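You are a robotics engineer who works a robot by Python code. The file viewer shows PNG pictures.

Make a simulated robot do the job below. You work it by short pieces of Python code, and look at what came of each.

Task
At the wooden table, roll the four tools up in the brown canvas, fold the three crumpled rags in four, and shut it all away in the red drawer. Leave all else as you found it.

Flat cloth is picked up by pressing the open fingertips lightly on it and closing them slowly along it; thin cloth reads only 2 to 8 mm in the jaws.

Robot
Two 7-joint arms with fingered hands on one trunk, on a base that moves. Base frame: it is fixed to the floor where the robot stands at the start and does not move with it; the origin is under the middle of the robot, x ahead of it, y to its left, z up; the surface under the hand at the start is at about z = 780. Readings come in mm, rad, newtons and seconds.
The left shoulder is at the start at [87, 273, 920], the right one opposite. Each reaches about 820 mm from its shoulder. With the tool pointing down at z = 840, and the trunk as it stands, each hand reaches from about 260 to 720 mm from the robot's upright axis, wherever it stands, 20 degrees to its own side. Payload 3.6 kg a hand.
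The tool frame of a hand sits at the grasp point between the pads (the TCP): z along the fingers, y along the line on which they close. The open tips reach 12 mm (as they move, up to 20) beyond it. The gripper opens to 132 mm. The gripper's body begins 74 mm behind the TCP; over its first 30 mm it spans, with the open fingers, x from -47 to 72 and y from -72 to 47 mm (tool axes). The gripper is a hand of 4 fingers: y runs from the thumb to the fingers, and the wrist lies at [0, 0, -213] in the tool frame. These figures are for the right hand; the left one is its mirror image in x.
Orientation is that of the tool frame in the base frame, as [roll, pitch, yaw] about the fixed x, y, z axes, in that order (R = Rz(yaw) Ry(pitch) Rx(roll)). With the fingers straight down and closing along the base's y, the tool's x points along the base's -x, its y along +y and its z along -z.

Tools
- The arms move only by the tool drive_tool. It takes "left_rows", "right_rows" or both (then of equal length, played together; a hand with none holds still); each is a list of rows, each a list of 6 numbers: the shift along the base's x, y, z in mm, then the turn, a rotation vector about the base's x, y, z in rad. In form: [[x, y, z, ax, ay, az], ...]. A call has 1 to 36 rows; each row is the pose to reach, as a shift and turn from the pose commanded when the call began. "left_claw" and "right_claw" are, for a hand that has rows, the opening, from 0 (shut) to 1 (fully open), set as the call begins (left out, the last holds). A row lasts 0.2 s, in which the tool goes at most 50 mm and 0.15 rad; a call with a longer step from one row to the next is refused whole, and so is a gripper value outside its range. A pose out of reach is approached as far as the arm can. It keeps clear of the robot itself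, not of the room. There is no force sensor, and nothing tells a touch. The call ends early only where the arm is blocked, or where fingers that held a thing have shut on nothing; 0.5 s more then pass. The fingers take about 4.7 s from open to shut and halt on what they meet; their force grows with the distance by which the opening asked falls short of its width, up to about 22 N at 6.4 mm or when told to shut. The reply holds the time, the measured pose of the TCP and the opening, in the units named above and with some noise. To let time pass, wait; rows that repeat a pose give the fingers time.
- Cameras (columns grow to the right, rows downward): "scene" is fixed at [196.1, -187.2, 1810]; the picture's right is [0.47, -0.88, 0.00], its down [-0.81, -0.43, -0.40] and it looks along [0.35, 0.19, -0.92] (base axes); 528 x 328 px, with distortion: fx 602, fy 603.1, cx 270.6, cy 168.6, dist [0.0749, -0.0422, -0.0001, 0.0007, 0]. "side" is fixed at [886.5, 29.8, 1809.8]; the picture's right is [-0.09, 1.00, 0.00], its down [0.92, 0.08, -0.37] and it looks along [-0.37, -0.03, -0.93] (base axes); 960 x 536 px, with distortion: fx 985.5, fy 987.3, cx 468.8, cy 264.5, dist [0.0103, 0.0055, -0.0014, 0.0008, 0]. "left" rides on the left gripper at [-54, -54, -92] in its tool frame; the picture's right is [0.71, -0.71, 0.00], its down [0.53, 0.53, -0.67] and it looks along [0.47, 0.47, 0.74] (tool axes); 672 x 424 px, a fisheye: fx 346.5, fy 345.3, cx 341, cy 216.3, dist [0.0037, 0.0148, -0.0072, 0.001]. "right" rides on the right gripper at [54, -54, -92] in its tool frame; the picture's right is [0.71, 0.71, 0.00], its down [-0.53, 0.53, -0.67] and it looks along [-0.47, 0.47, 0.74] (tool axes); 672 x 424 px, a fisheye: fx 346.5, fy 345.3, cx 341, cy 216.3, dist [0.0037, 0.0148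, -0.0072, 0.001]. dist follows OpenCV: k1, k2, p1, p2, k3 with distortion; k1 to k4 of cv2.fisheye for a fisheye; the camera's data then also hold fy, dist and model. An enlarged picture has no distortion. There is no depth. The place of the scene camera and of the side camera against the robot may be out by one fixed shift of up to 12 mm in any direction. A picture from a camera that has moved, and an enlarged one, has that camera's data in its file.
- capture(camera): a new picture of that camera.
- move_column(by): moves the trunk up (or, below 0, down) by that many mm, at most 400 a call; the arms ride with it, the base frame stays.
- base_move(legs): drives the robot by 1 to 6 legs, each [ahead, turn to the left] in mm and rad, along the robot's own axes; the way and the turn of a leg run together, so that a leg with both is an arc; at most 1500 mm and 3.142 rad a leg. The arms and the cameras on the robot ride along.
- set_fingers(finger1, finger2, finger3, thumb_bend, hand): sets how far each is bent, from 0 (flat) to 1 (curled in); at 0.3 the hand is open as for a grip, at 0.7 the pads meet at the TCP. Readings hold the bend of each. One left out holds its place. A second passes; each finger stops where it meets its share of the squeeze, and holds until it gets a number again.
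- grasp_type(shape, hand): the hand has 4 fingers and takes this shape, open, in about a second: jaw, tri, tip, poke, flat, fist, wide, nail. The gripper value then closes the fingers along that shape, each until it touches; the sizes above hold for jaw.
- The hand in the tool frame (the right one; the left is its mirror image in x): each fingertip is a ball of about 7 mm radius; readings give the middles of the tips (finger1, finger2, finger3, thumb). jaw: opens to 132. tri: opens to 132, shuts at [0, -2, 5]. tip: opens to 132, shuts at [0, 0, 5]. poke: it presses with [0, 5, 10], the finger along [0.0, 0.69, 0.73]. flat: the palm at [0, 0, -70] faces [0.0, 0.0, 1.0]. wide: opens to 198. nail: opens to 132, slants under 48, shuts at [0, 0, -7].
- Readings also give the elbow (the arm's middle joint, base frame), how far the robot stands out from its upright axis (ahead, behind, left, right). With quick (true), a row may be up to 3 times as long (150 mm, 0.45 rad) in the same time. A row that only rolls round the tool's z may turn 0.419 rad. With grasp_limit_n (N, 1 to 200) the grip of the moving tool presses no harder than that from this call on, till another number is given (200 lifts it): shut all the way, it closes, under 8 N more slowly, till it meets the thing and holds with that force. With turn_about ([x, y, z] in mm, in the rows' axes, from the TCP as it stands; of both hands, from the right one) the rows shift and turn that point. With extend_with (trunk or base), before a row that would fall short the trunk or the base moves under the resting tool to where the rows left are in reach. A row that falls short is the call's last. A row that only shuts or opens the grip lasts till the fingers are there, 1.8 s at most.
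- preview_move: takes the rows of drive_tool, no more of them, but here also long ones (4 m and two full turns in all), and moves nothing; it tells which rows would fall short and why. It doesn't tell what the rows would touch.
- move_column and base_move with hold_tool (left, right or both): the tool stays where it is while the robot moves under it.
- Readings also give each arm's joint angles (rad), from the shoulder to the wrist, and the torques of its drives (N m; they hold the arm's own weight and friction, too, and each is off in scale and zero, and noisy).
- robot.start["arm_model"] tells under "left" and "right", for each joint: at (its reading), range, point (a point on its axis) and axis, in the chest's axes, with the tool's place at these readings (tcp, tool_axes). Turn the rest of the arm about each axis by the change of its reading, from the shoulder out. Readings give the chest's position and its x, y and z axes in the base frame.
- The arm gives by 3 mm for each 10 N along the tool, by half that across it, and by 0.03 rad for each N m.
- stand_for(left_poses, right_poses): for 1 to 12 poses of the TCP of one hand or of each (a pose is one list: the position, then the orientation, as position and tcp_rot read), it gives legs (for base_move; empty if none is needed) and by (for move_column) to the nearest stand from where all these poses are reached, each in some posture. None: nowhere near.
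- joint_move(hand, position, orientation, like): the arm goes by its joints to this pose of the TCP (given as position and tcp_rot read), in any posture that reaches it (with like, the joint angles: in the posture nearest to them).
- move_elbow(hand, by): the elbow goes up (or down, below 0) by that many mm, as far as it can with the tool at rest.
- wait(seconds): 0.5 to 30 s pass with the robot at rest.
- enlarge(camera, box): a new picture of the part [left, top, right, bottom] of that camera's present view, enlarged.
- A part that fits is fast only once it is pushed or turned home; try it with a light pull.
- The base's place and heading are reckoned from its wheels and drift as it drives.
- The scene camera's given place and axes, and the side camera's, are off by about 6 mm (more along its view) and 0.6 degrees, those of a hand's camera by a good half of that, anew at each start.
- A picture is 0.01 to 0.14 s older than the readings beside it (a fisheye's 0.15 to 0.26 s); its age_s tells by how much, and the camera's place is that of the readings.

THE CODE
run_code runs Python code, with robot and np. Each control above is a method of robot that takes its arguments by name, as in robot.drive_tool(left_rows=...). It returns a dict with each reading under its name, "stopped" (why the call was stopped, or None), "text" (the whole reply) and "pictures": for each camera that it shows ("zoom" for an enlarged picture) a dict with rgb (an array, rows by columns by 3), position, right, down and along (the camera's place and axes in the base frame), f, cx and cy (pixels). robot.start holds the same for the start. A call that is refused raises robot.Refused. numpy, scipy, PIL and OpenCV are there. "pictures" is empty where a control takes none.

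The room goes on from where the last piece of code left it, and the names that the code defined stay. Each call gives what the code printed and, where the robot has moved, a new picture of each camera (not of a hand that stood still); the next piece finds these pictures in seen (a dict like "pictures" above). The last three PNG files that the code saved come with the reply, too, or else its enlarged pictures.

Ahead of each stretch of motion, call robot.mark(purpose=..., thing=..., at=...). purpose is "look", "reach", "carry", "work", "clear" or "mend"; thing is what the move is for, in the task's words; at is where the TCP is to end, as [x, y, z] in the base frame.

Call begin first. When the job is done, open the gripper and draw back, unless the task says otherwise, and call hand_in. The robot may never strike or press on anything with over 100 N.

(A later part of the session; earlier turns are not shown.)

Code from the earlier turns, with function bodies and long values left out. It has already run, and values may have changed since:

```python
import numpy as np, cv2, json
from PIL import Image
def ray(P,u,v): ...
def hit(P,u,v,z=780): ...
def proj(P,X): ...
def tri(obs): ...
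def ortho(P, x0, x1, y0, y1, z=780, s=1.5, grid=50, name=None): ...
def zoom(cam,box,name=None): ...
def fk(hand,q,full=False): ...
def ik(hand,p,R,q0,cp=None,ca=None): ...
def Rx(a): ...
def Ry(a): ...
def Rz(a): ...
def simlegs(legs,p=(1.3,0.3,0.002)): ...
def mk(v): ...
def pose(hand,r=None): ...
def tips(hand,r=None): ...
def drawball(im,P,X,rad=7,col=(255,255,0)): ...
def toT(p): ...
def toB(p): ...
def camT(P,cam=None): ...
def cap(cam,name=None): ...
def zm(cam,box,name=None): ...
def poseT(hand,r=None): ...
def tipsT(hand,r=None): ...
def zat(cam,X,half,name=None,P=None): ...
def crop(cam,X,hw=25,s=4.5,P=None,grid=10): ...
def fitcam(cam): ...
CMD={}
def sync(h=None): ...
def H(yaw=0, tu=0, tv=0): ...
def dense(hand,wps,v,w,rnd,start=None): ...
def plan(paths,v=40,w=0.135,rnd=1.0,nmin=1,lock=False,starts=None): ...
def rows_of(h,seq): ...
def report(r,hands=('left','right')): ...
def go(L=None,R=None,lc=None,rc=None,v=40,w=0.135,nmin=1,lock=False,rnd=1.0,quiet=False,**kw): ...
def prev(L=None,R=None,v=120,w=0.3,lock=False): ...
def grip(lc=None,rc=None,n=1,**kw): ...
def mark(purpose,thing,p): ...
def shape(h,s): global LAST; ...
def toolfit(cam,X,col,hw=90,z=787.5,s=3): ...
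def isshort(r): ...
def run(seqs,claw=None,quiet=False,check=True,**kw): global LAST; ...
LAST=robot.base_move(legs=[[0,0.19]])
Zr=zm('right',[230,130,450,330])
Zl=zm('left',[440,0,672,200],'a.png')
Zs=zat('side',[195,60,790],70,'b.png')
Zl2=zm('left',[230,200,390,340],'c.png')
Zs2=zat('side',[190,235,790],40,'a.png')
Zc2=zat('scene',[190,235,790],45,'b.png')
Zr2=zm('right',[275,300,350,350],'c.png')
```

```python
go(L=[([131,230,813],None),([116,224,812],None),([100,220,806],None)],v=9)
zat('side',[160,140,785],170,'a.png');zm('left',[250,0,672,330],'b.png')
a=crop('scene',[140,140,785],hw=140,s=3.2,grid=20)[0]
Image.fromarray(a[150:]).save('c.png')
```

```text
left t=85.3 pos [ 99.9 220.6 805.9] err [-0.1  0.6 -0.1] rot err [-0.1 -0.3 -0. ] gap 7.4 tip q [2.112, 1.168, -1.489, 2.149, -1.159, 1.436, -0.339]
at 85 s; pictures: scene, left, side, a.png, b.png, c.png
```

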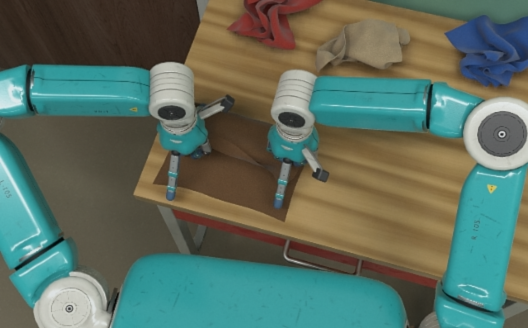

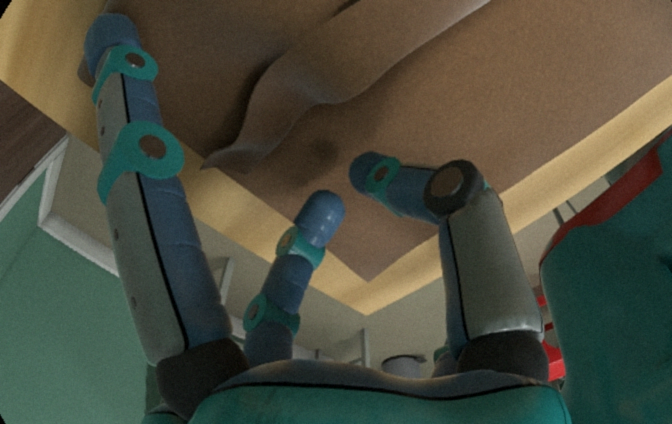

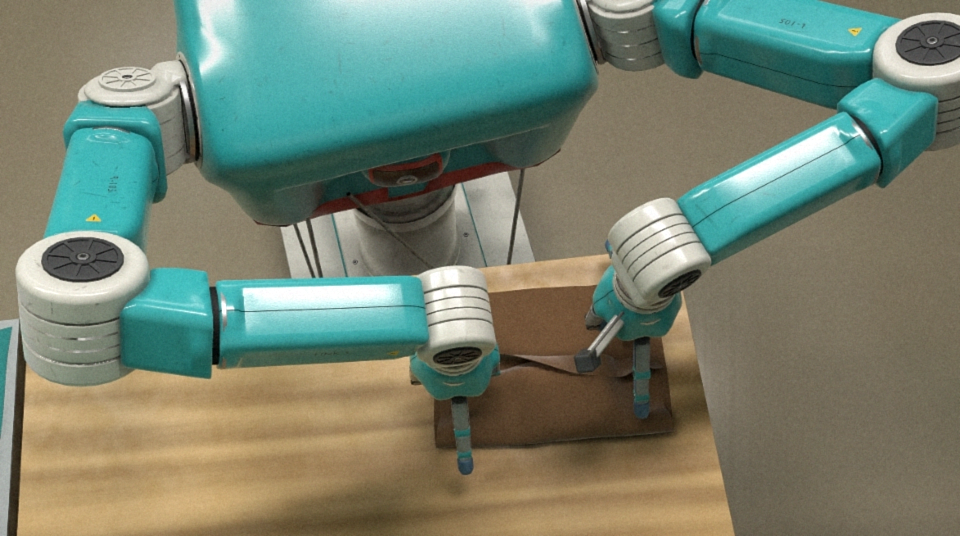

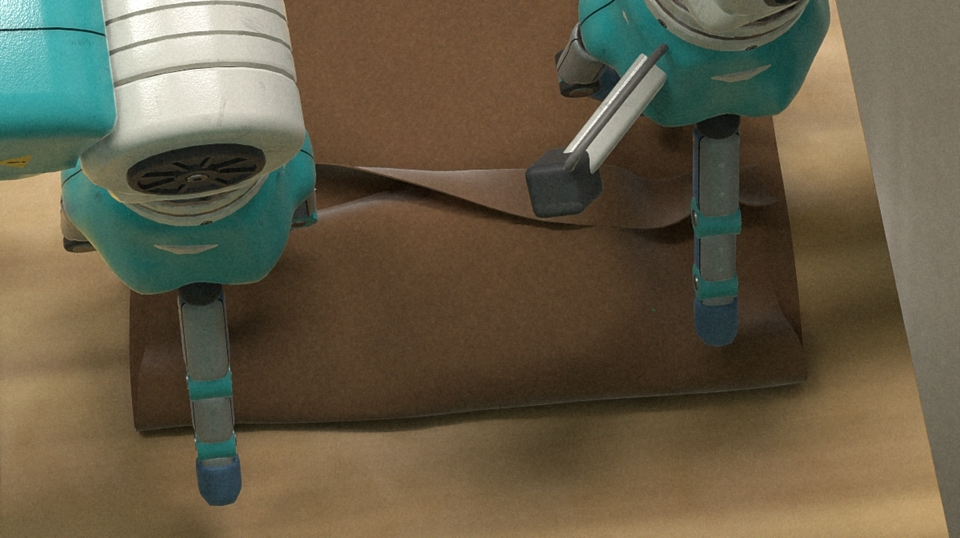

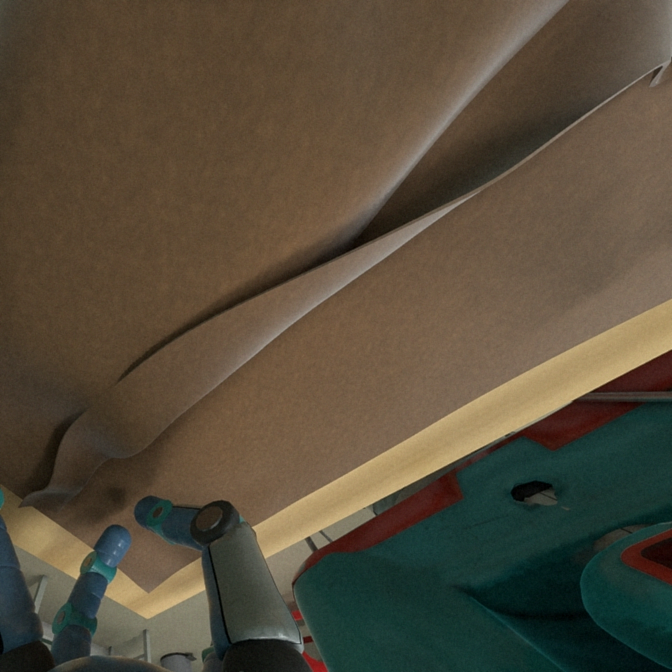

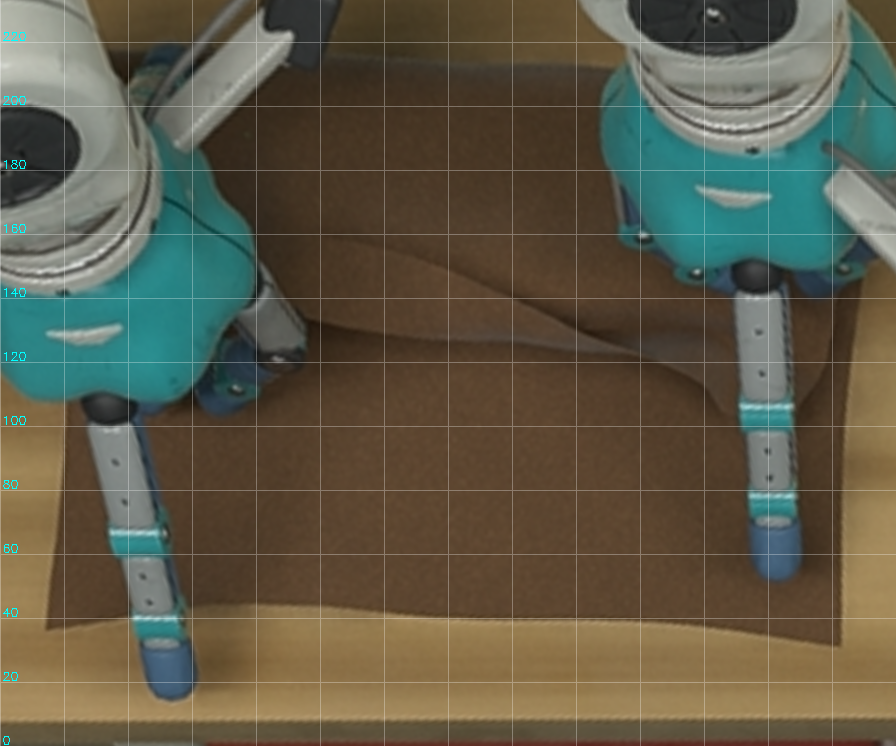

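```python
def attip(p,R,loc):return (np.array(p,float)-R@np.array(loc,float),R)
Rp=H(0,0,22);th=[0,-32,5]
mark('mend','the edge strip of the brown canvas',attip([130,262,793],Rp,th)[0])
go(R=[([140,20,835],H(8)),([140,-95,850],H(45,0,12))],L=[([108,205,835],H(0,0,6)),attip([128,105,830],Rp,th),attip([129,86,812],Rp,th)+(12,),attip([128,86,799],Rp,th)+(7,)],lc=50,rc=60,v=22)
print(tipsT('left'))
zat('side',[140,140,785],150,'a.png');zm('right',[230,130,450,330],'b.png');zm('left',[250,0,672,330],'c.png');
```

```text
left t=87.9 pos [127.6 115.1 814.9] err [-0.4  1.3 -0.7] rot err [-0.3 -0.1  0.1] gap 48.8 tip q [2.288, 0.569, -1.58, 1.742, -1.131, 1.691, -0.173]
right t=87.9 pos [139.9 -94.8 850. ] err [-0.1  0.2 -0. ] rot err [ 0.2  0.  -0.1] gap 59.2 tip q [2.206, 1.264, -1.484, 2.164, 2.112, -1.29, -0.874]
[[219.84 113.37 820.05]
 [127.69 145.42 821.79]
 [ 34.94 112.72 821.01]
 [128.21  87.11 798.48]]
at 88 s; pictures: scene, right, left, side, a.png, b.png, c.png
```

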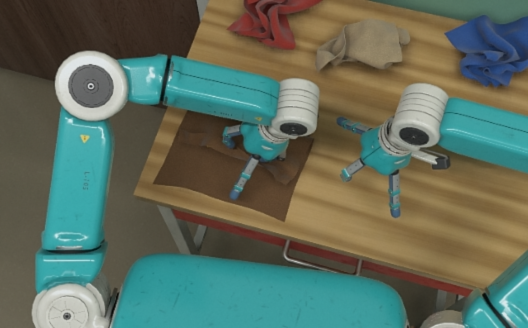

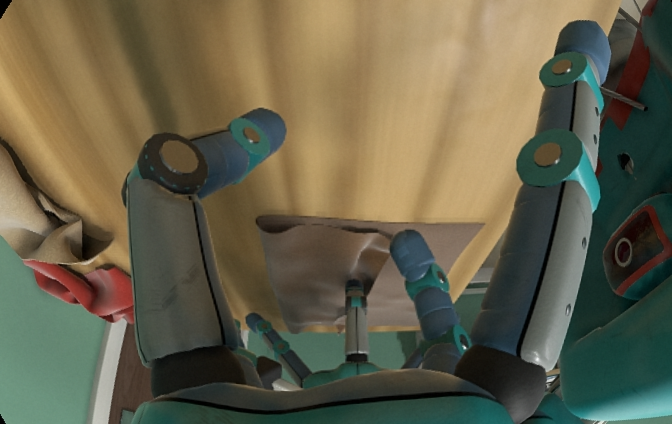

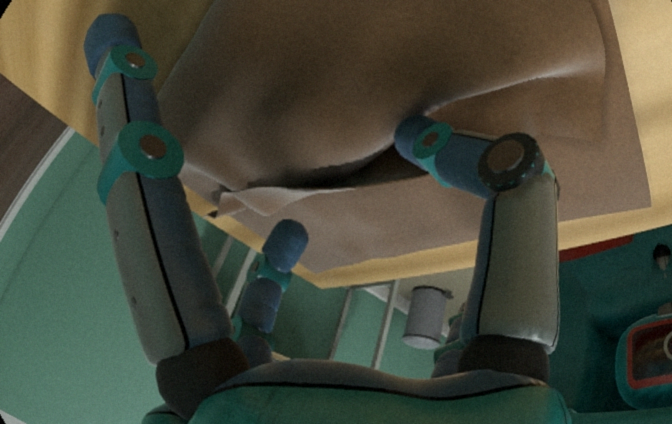

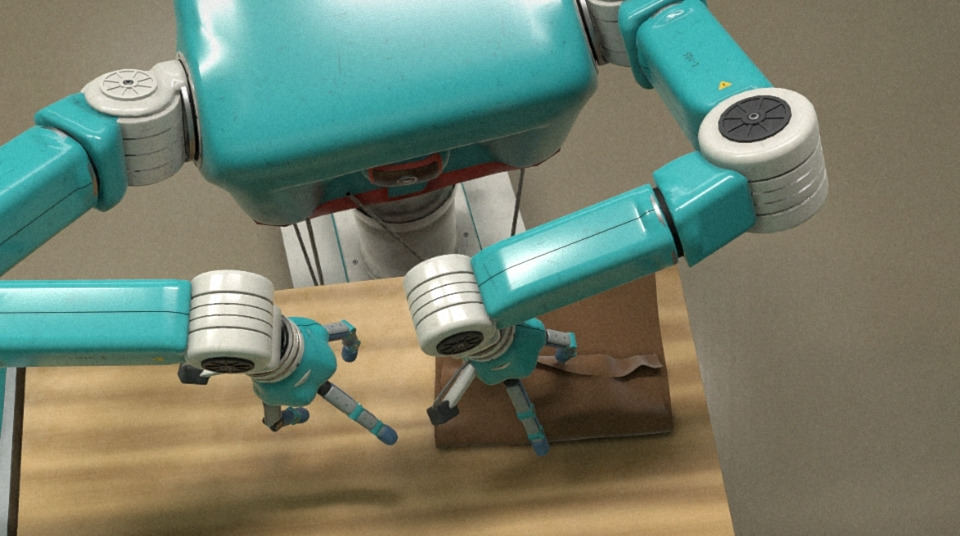

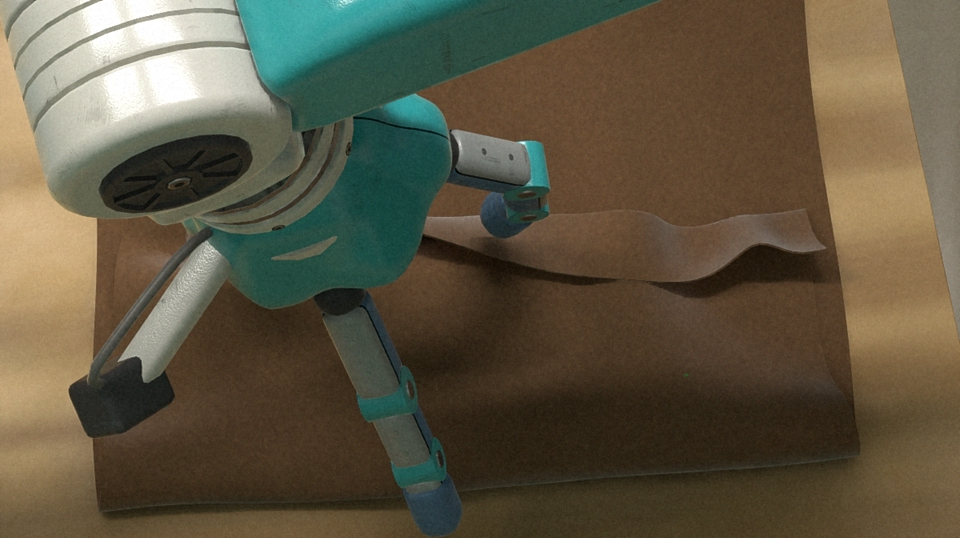

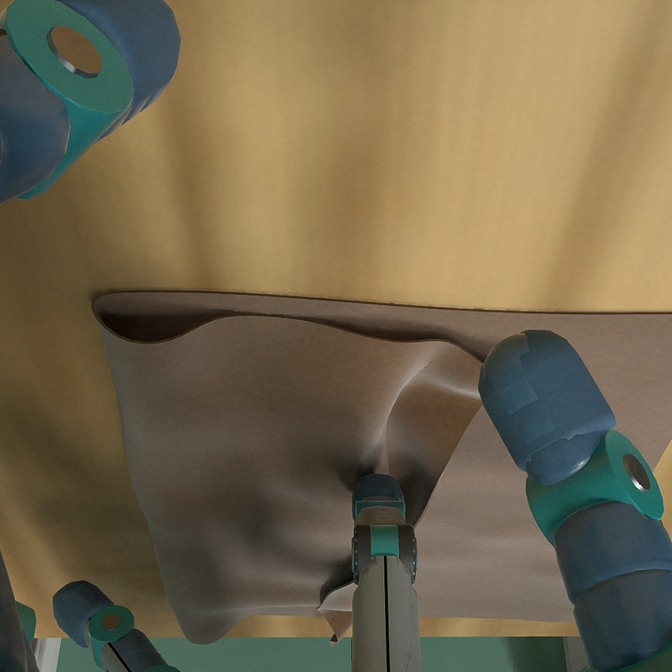

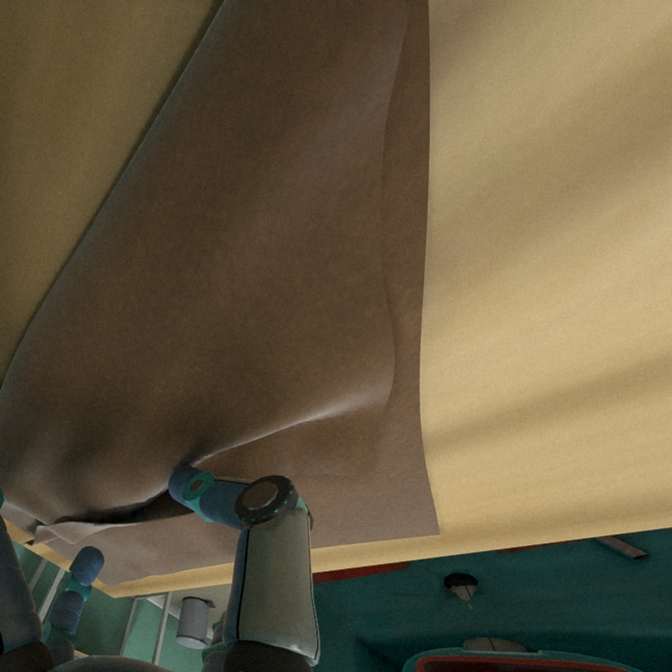

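```python
go(L=[attip([125,110,799],Rp,th),attip([125,150,798],Rp,th),attip([127,200,797],Rp,th),attip([127,235,794],Rp,th),attip([122,262,793],Rp,th)],v=14)
zat('side',[140,140,785],150,'a.png');zm('right',[230,130,450,330],'b.png')
a=crop('scene',[140,140,785],hw=140,s=3.2,grid=20)[0]
Image.fromarray(a[150:]).save('c.png')
```

```text
left t=90.9 pos [121.5 290.8 809.5] err [-0.5  1.  -0.1] rot err [-0.1 -0.2 -0. ] gap 49.0 tip q [2.218, 1.101, -1.672, 2.072, -1.285, 1.679, -0.391]
at 91 s; pictures: scene, left, side, a.png, b.png, c.png
```

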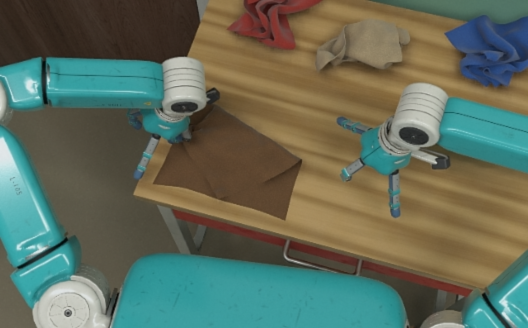

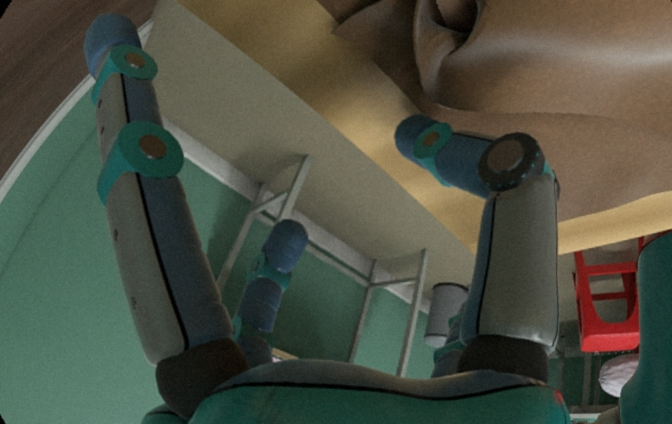

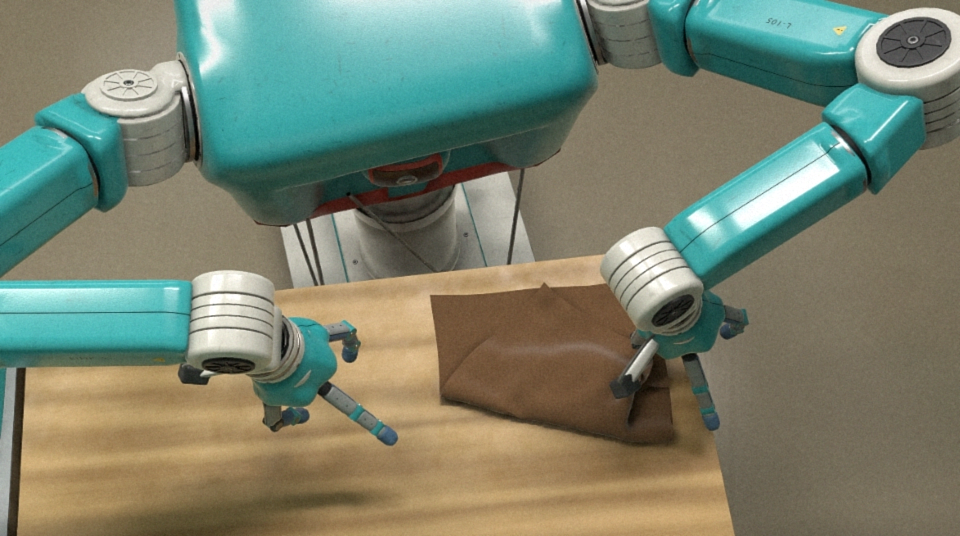

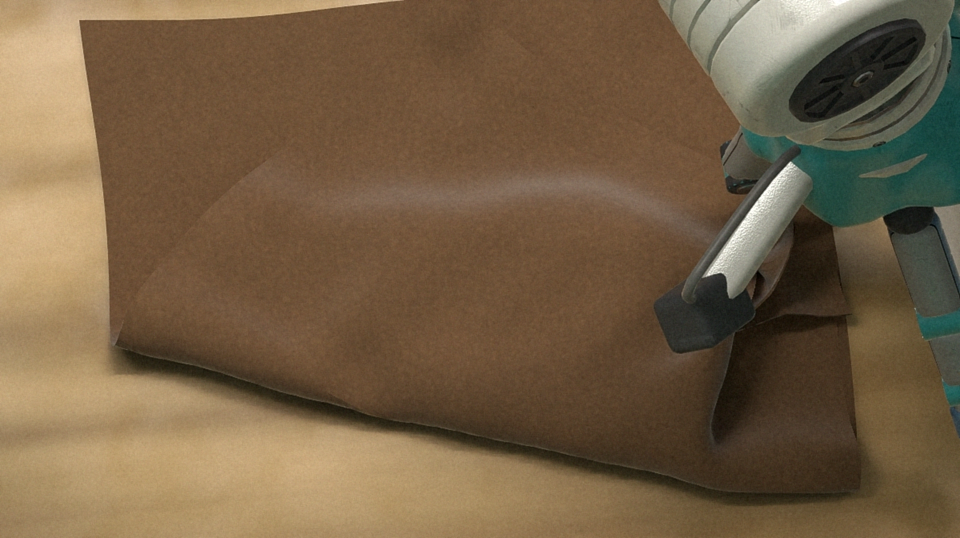

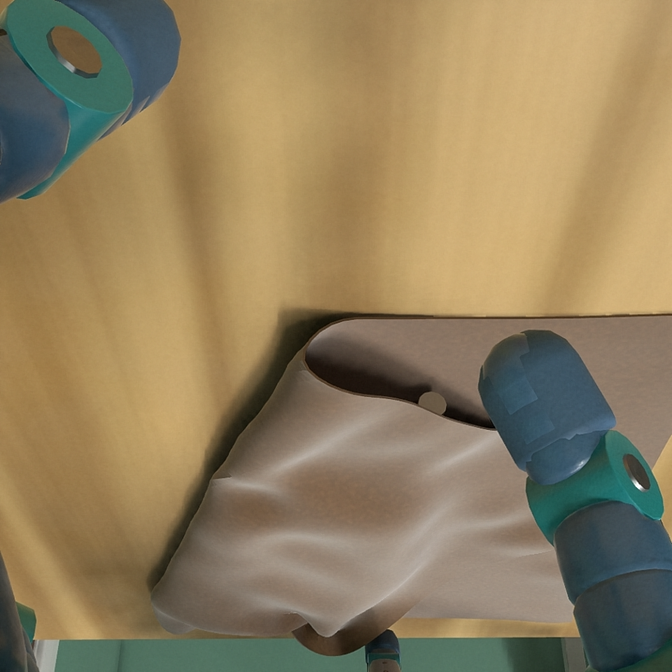

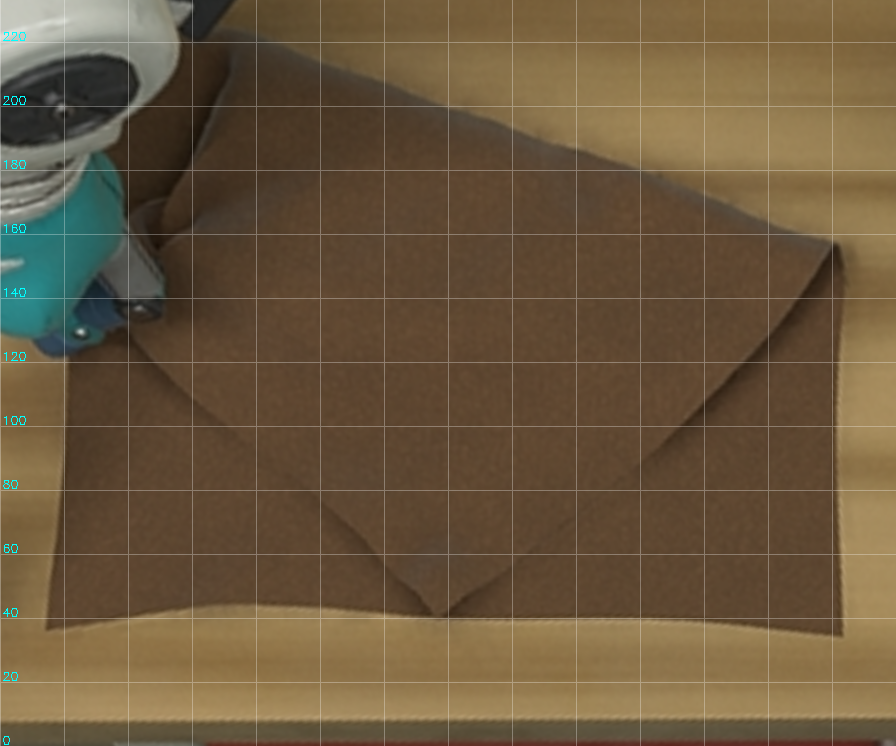

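```python
a=crop('side',[140,140,790],hw=140,s=3.4,grid=20)[0]
g=cv2.cvtColor(a,cv2.COLOR_RGB2LAB);g[...,0]=cv2.createCLAHE(3,(2,2)).apply(g[...,0]);Image.fromarray(cv2.cvtColor(g,cv2.COLOR_LAB2RGB)[120:]).save('a.png')
Zr=zm('right',[270,205,420,345],'b.png');Zl=zm('left',[300,0,672,240],'c.png')
print(hit(Zr,0,0))
```

```text
[189.64  -9.97 780.  ]
at 91 s; pictures: a.png, b.png, c.png
```

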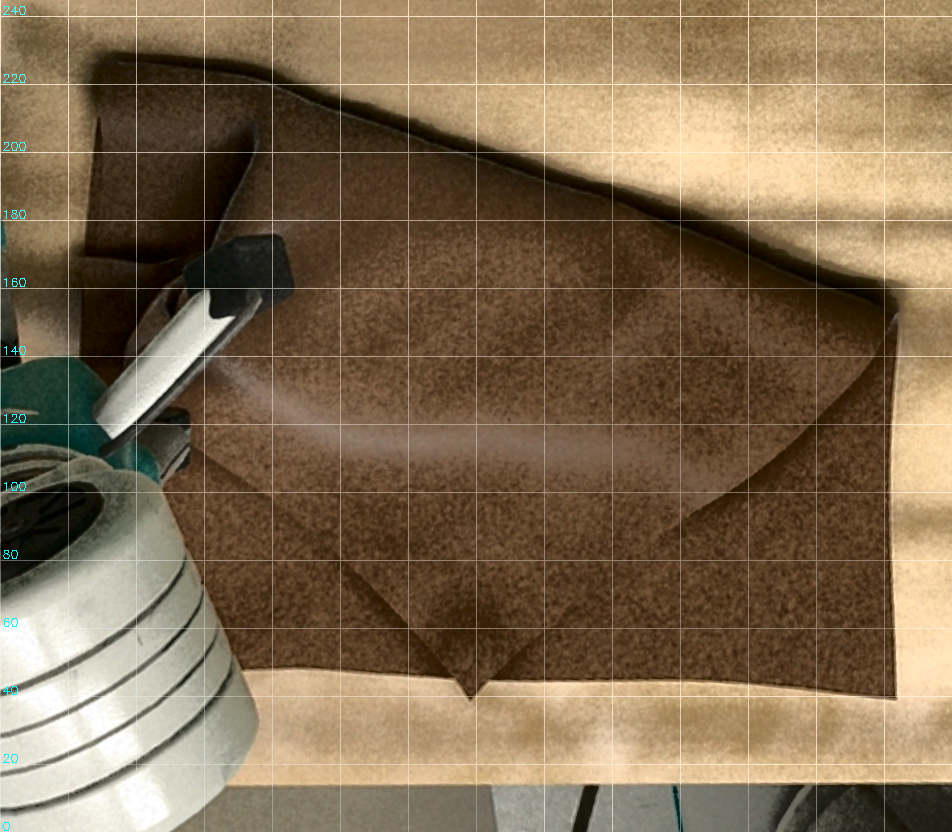

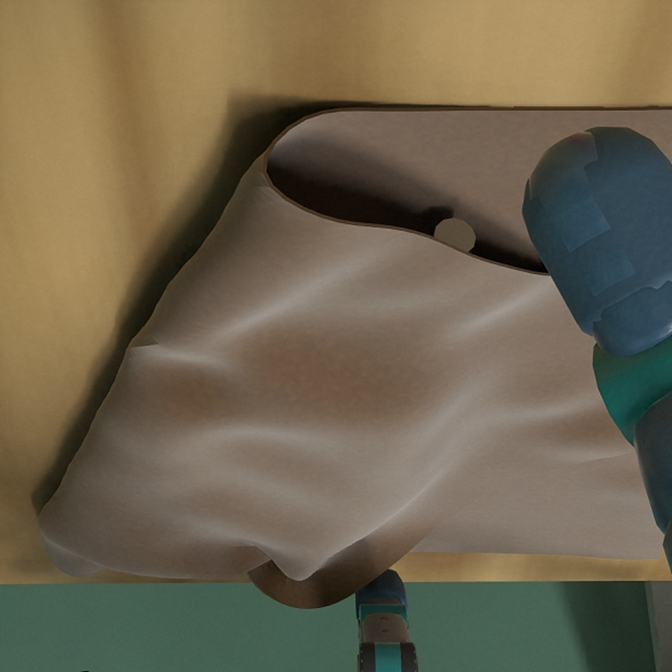

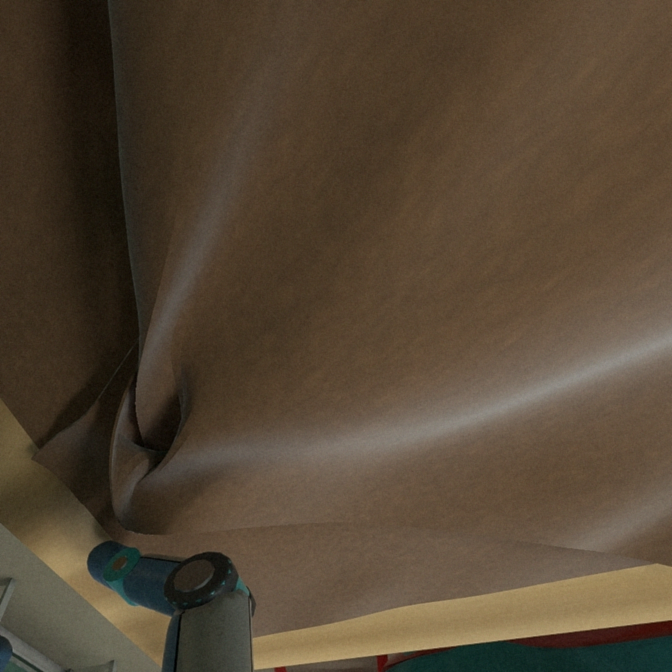

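```python
prev(R=[([110,60,860],H(-10)),([68,158,830],H(-43)),([68,158,793],H(-43))],v=30,w=0.15,L=[([125,300,835],H(0,0,15)),([140,345,875],H(0))])
```

```text
12 rows: every row is in reach
at 91 s; pictures: scene, side
```

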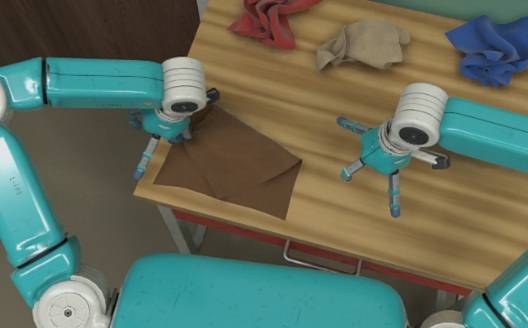

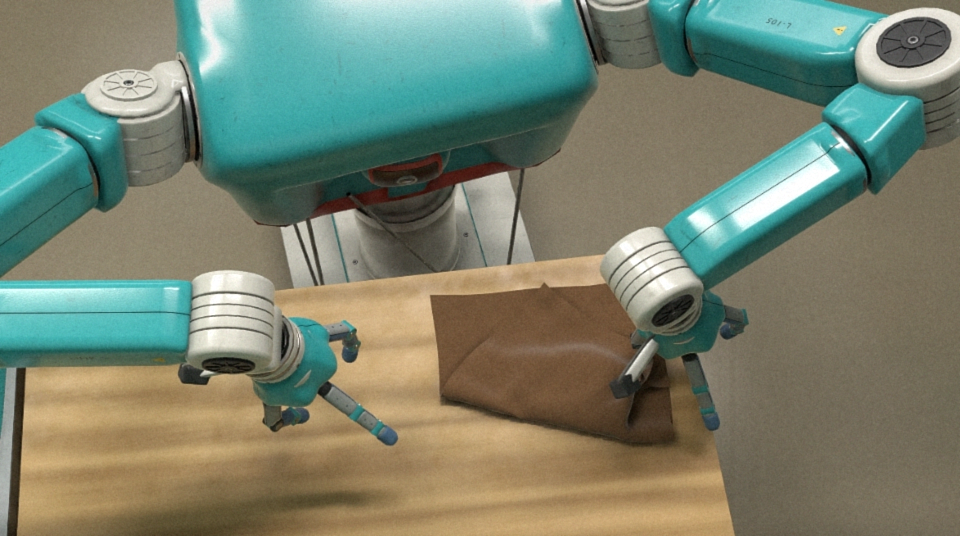

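```python
mark('mend','the flap of the brown canvas',[68,158,793])
go(R=[([110,50,862],H(-5)),([68,155,835],H(-43)),([68,158,815],H(-43),12)],L=[([125,305,830],H(0,0,15)),([150,350,875],H(0))],rc=34,v=30,nmin=13)
a=crop('right',[80,160,782],hw=60,s=6)[0];Image.fromarray(a).save('a.png')
zat('side',[170,230,790],60,'b.png');zm('left',[380,0,672,260],'c.png');
```

```text
left t=94.2 pos [149.5 351.6 874.7] err [-0.5  1.6 -0.3] rot err [-0.1  0.  -0. ] gap 49.0 tip q [2.169, 1.395, -1.546, 1.829, -1.101, 1.651, -0.841]
right t=94.2 pos [ 67.5 157.5 815. ] err [-0.5 -0.5 -0. ] rot err [-0.2 -0.1 -0. ] gap 33.6 tip q [2.531, 0.274, -1.7, 1.487, 2.347, -1.227, 0.833]
at 94 s; pictures: scene, right, left, side, a.png, b.png, c.png
```

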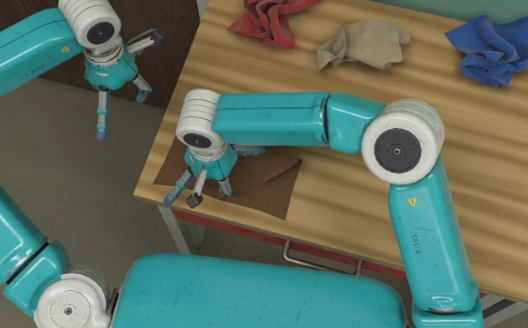

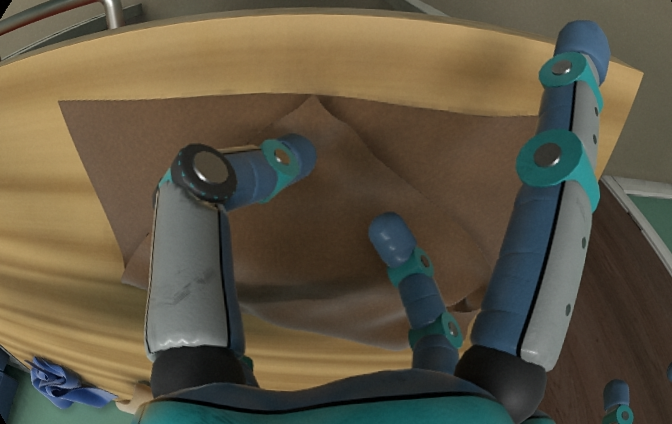

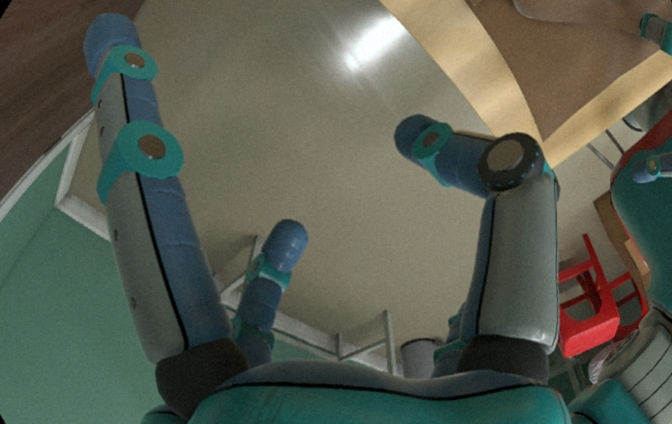

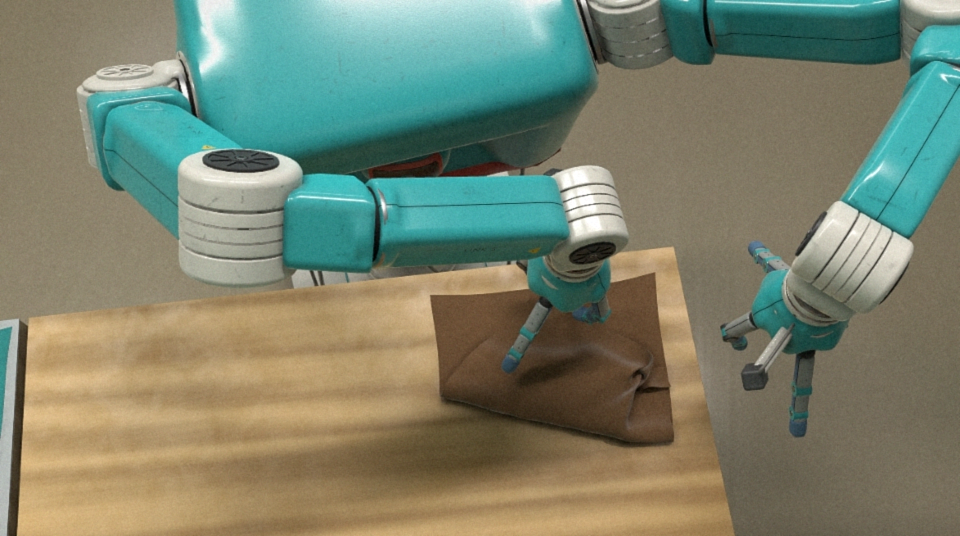

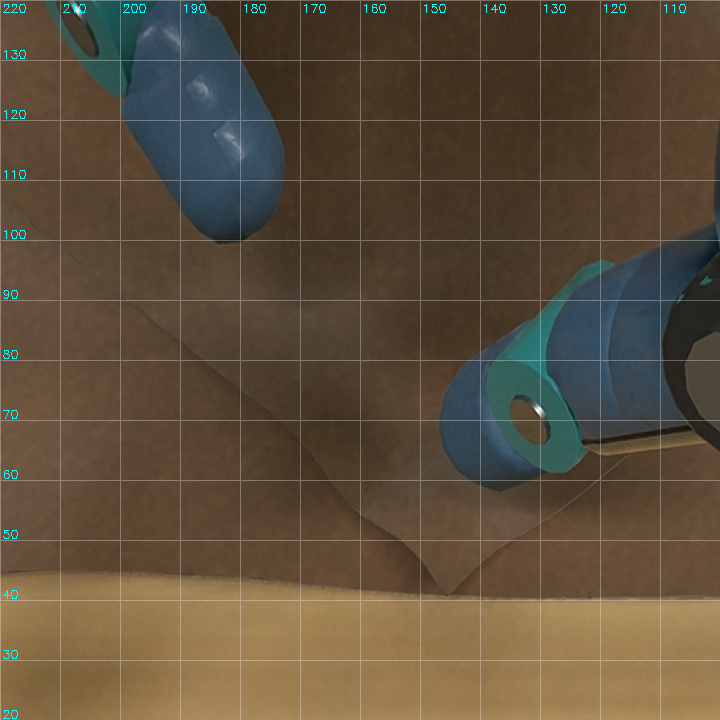

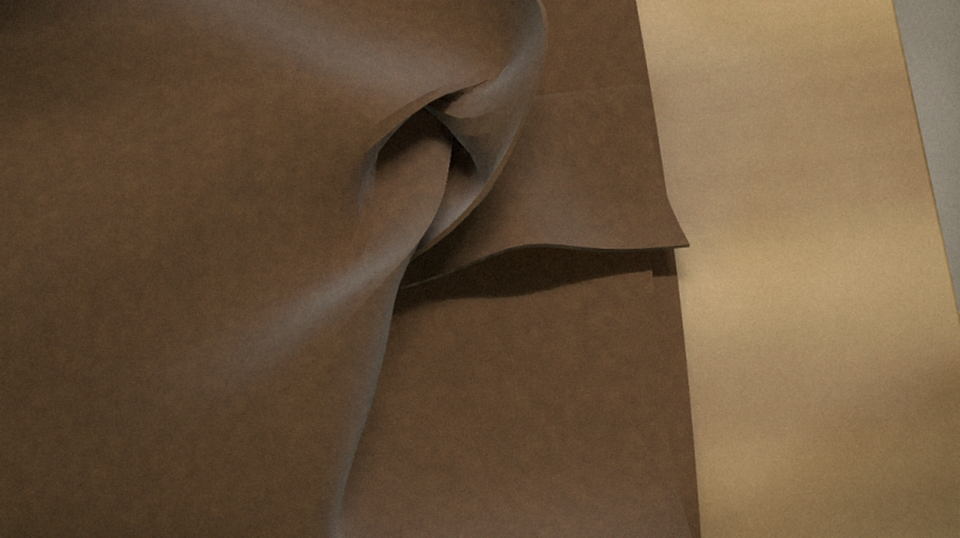

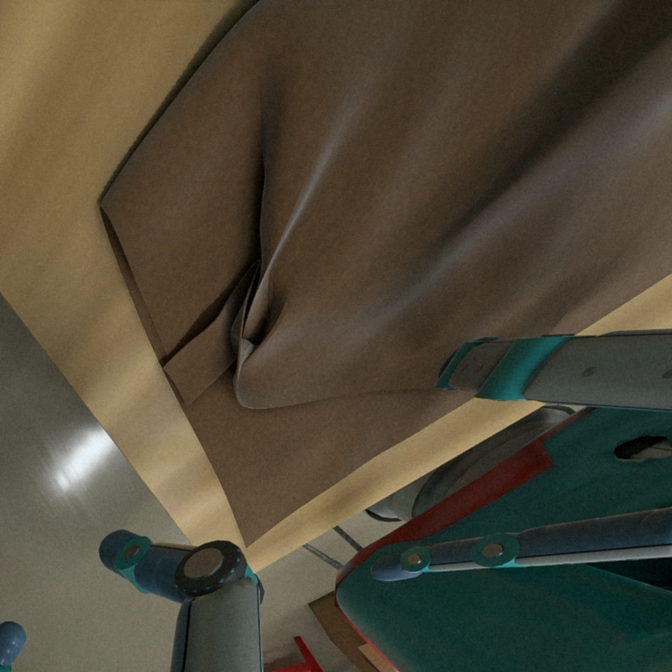

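```python
t0=np.array(LAST['right_joint torques'])
go(R=[([67.5,159.5,800],None,8),([67.5,159.5,793],None,3)])
print(LAST['right_fingertips'],np.array(LAST['right_joint torques'])-t0)
zm('right',[200,60,500,330],'b.png');
```

```text
right t=95.4 pos [ 67.1 159.1 793.1] err [-0.4 -0.4  0.1] rot err [-0.1 -0.   0.1] gap 33.6 tip q [2.503, 0.253, -1.717, 1.504, 2.316, -1.183, 0.853]
[[92.4, 0.1, -6.0], [1.1, 22.7, 5.2], [-94.5, 0.0, -8.5], [0.1, -22.5, 5.0]] [-1.13 -1.15 -0.25  0.09 -0.08 -0.1   0.09]
at 95 s; pictures: scene, right, side, b.png
```

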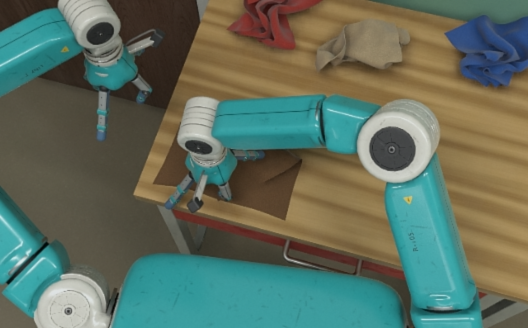

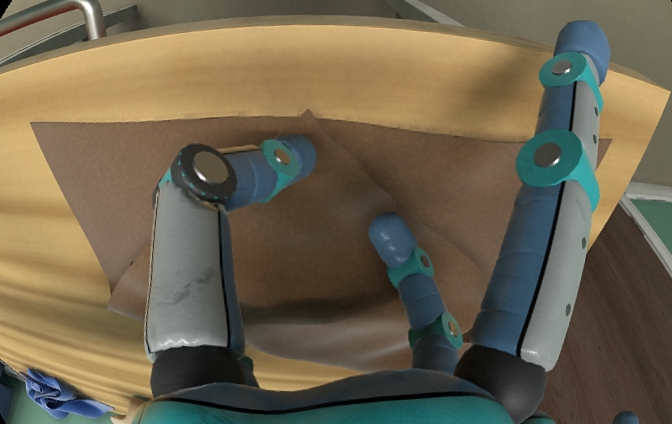

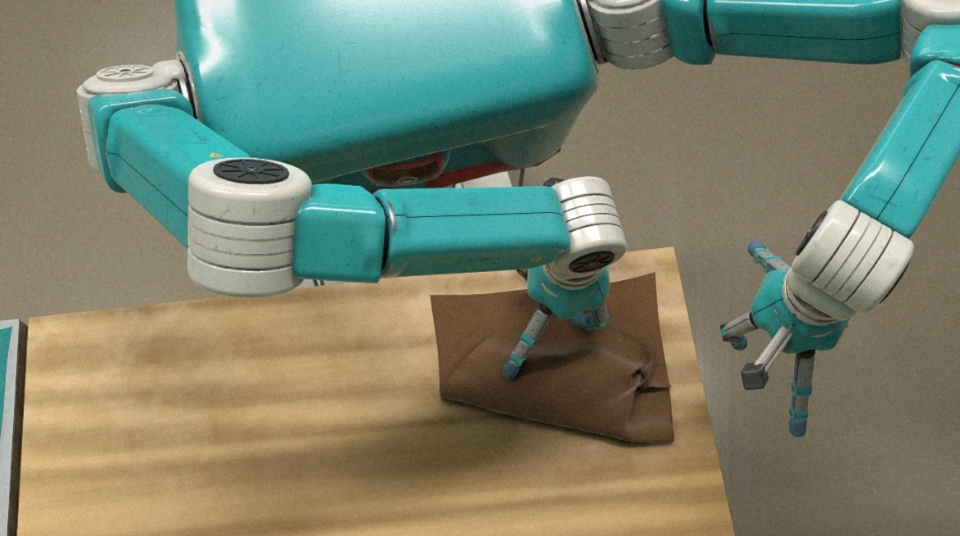

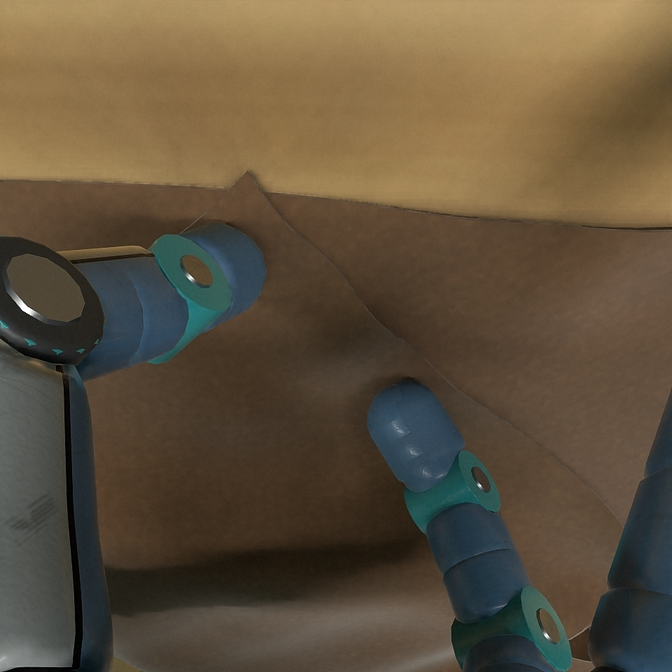

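```python
def fingers(h,f1=None,f2=None,f3=None,th=None):
    global LAST
    a={k:v for k,v in(('finger1',f1),('finger2',f2),('finger3',f3),('thumb_bend',th)) if v is not None}
    LAST=robot.set_fingers(hand=h,**a);print(h,'t',LAST['time_s'],LAST['stopped'],LAST[h+'_bend'],LAST[h+'_fingertips'],'gap',LAST[h+'_finger_gap'],poseT(h)[0]-CMD[h][0])
go(R=[([67.5,159.5,792.3],None)],rc=0)
print(LAST['right_fingertips'])
zm('right',[200,60,500,330],'a.png');
```

```text
right t=97.7 pos [ 67.8 159.8 796.2] err [0.3 0.3 3.9] rot err [ 0.1 -0.2  0.1] gap 0.0 tip q [2.505, 0.255, -1.714, 1.501, 2.316, -1.185, 0.852]
[[87.5, -0.1, -3.7], [0.4, 3.2, 8.6], [-87.9, 0.3, -2.9], [0.3, -5.1, 7.1]]
at 98 s; pictures: scene, right, side, a.png
```

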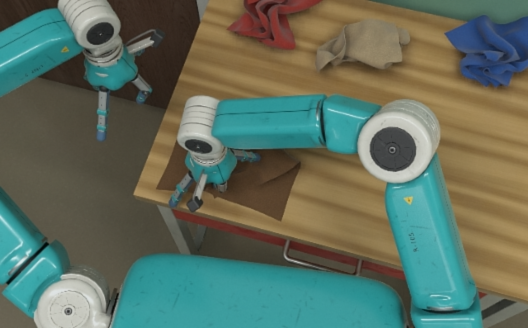

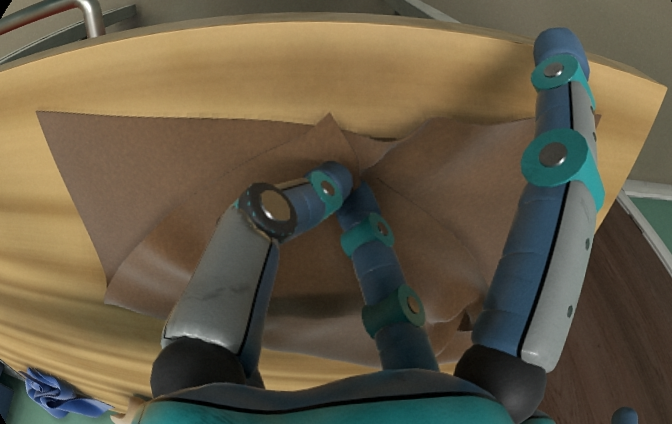

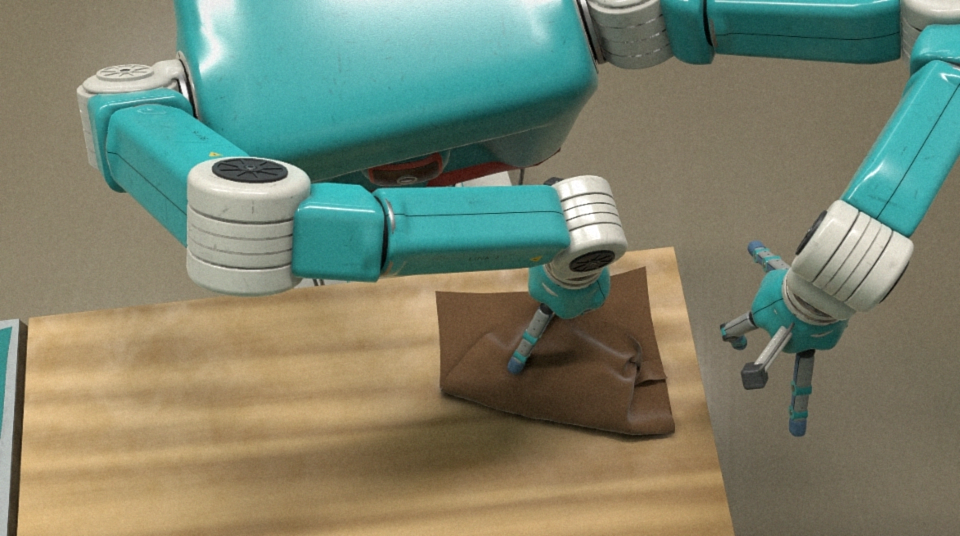

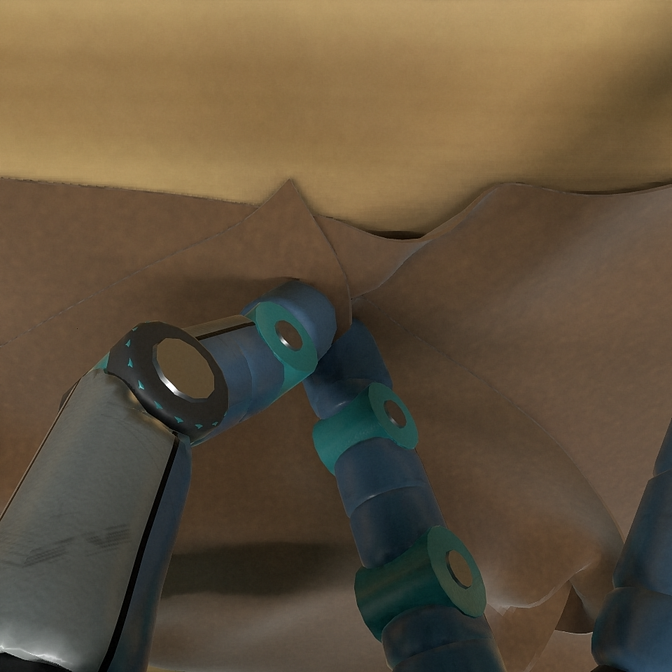

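```python
go(R=[([68,158,815],None)],v=8)
print(LAST['right_fingertips'])
zm('right',[200,60,500,330],'a.png');zm('left',[480,0,672,200],'b.png');
```

```text
right t=102.3 pos [ 68.1 158.5 814.4] err [ 0.1  0.5 -0.6] rot err [-0.1 -0.   0.1] gap 0.0 tip q [2.517, 0.272, -1.688, 1.482, 2.332, -1.237, 0.841]
[[74.8, 0.5, 4.0], [0.4, 3.2, 8.6], [-74.9, 0.0, 3.9], [0.3, -5.1, 7.1]]
at 102 s; pictures: scene, right, side, a.png, b.png
```

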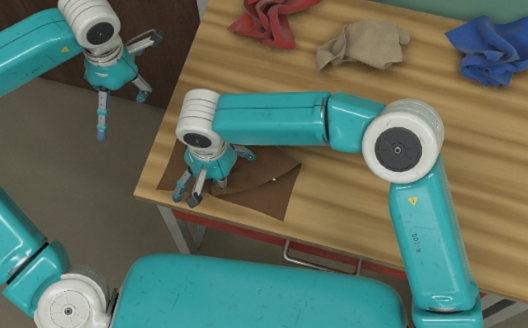

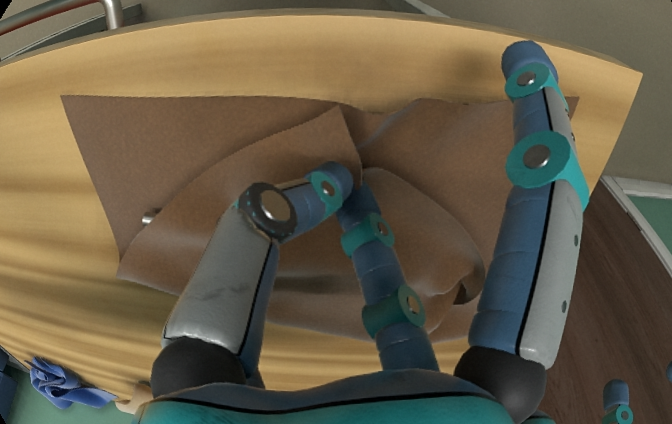

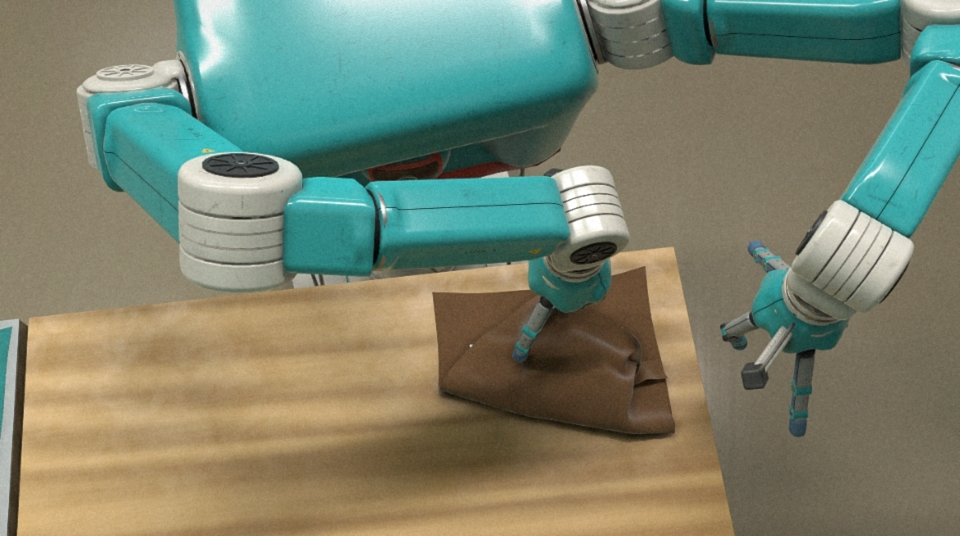

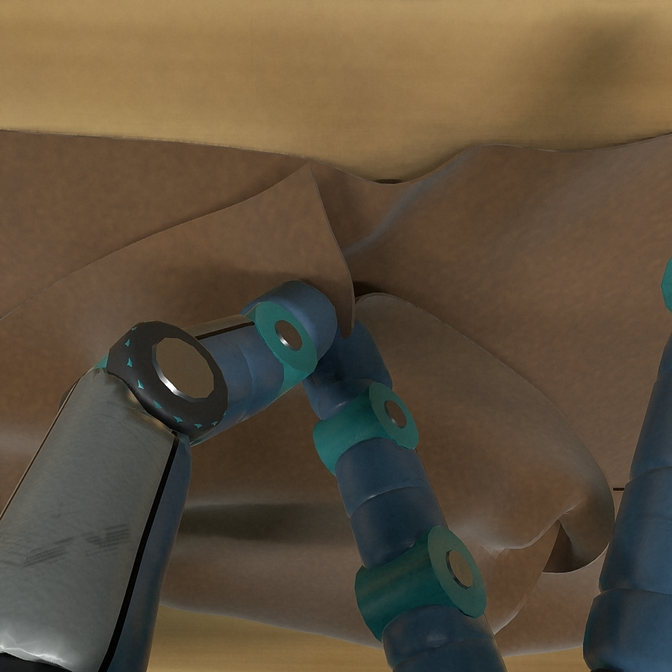

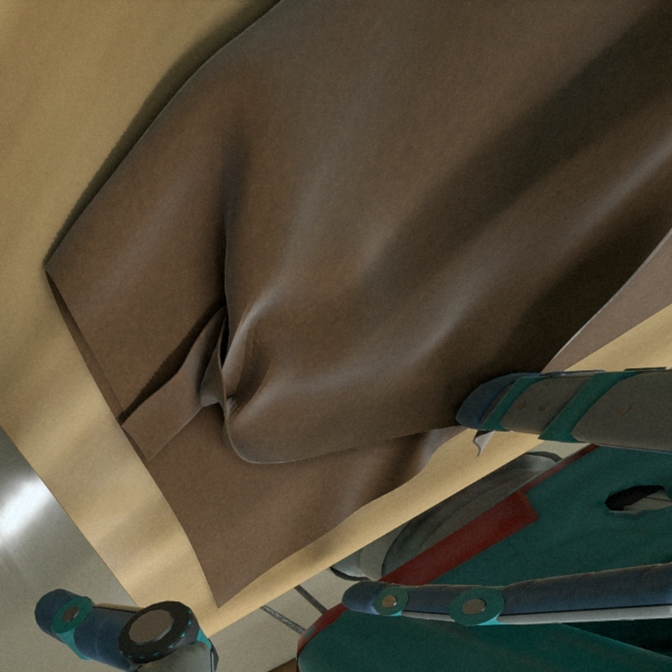

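```python
mark('mend','the flap of the brown canvas',[125,45,825])
go(R=[([80,135,828],H(-35)),([105,85,830],H(-15)),([125,45,826],H(0))],v=16)
zat('side',[150,140,785],170,'a.png');zm('left',[380,0,672,260],'b.png');zm('right',[300,60,672,400],'c.png');
```

```text
right t=104.6 pos [124.7  44.9 825.3] err [-0.3 -0.1 -0.7] rot err [ 0.2  0.1 -0.1] gap 0.0 tip q [2.363, 0.66, -1.616, 1.789, 2.157, -1.316, 0.075]
at 105 s; pictures: scene, right, side, a.png, b.png, c.png
```

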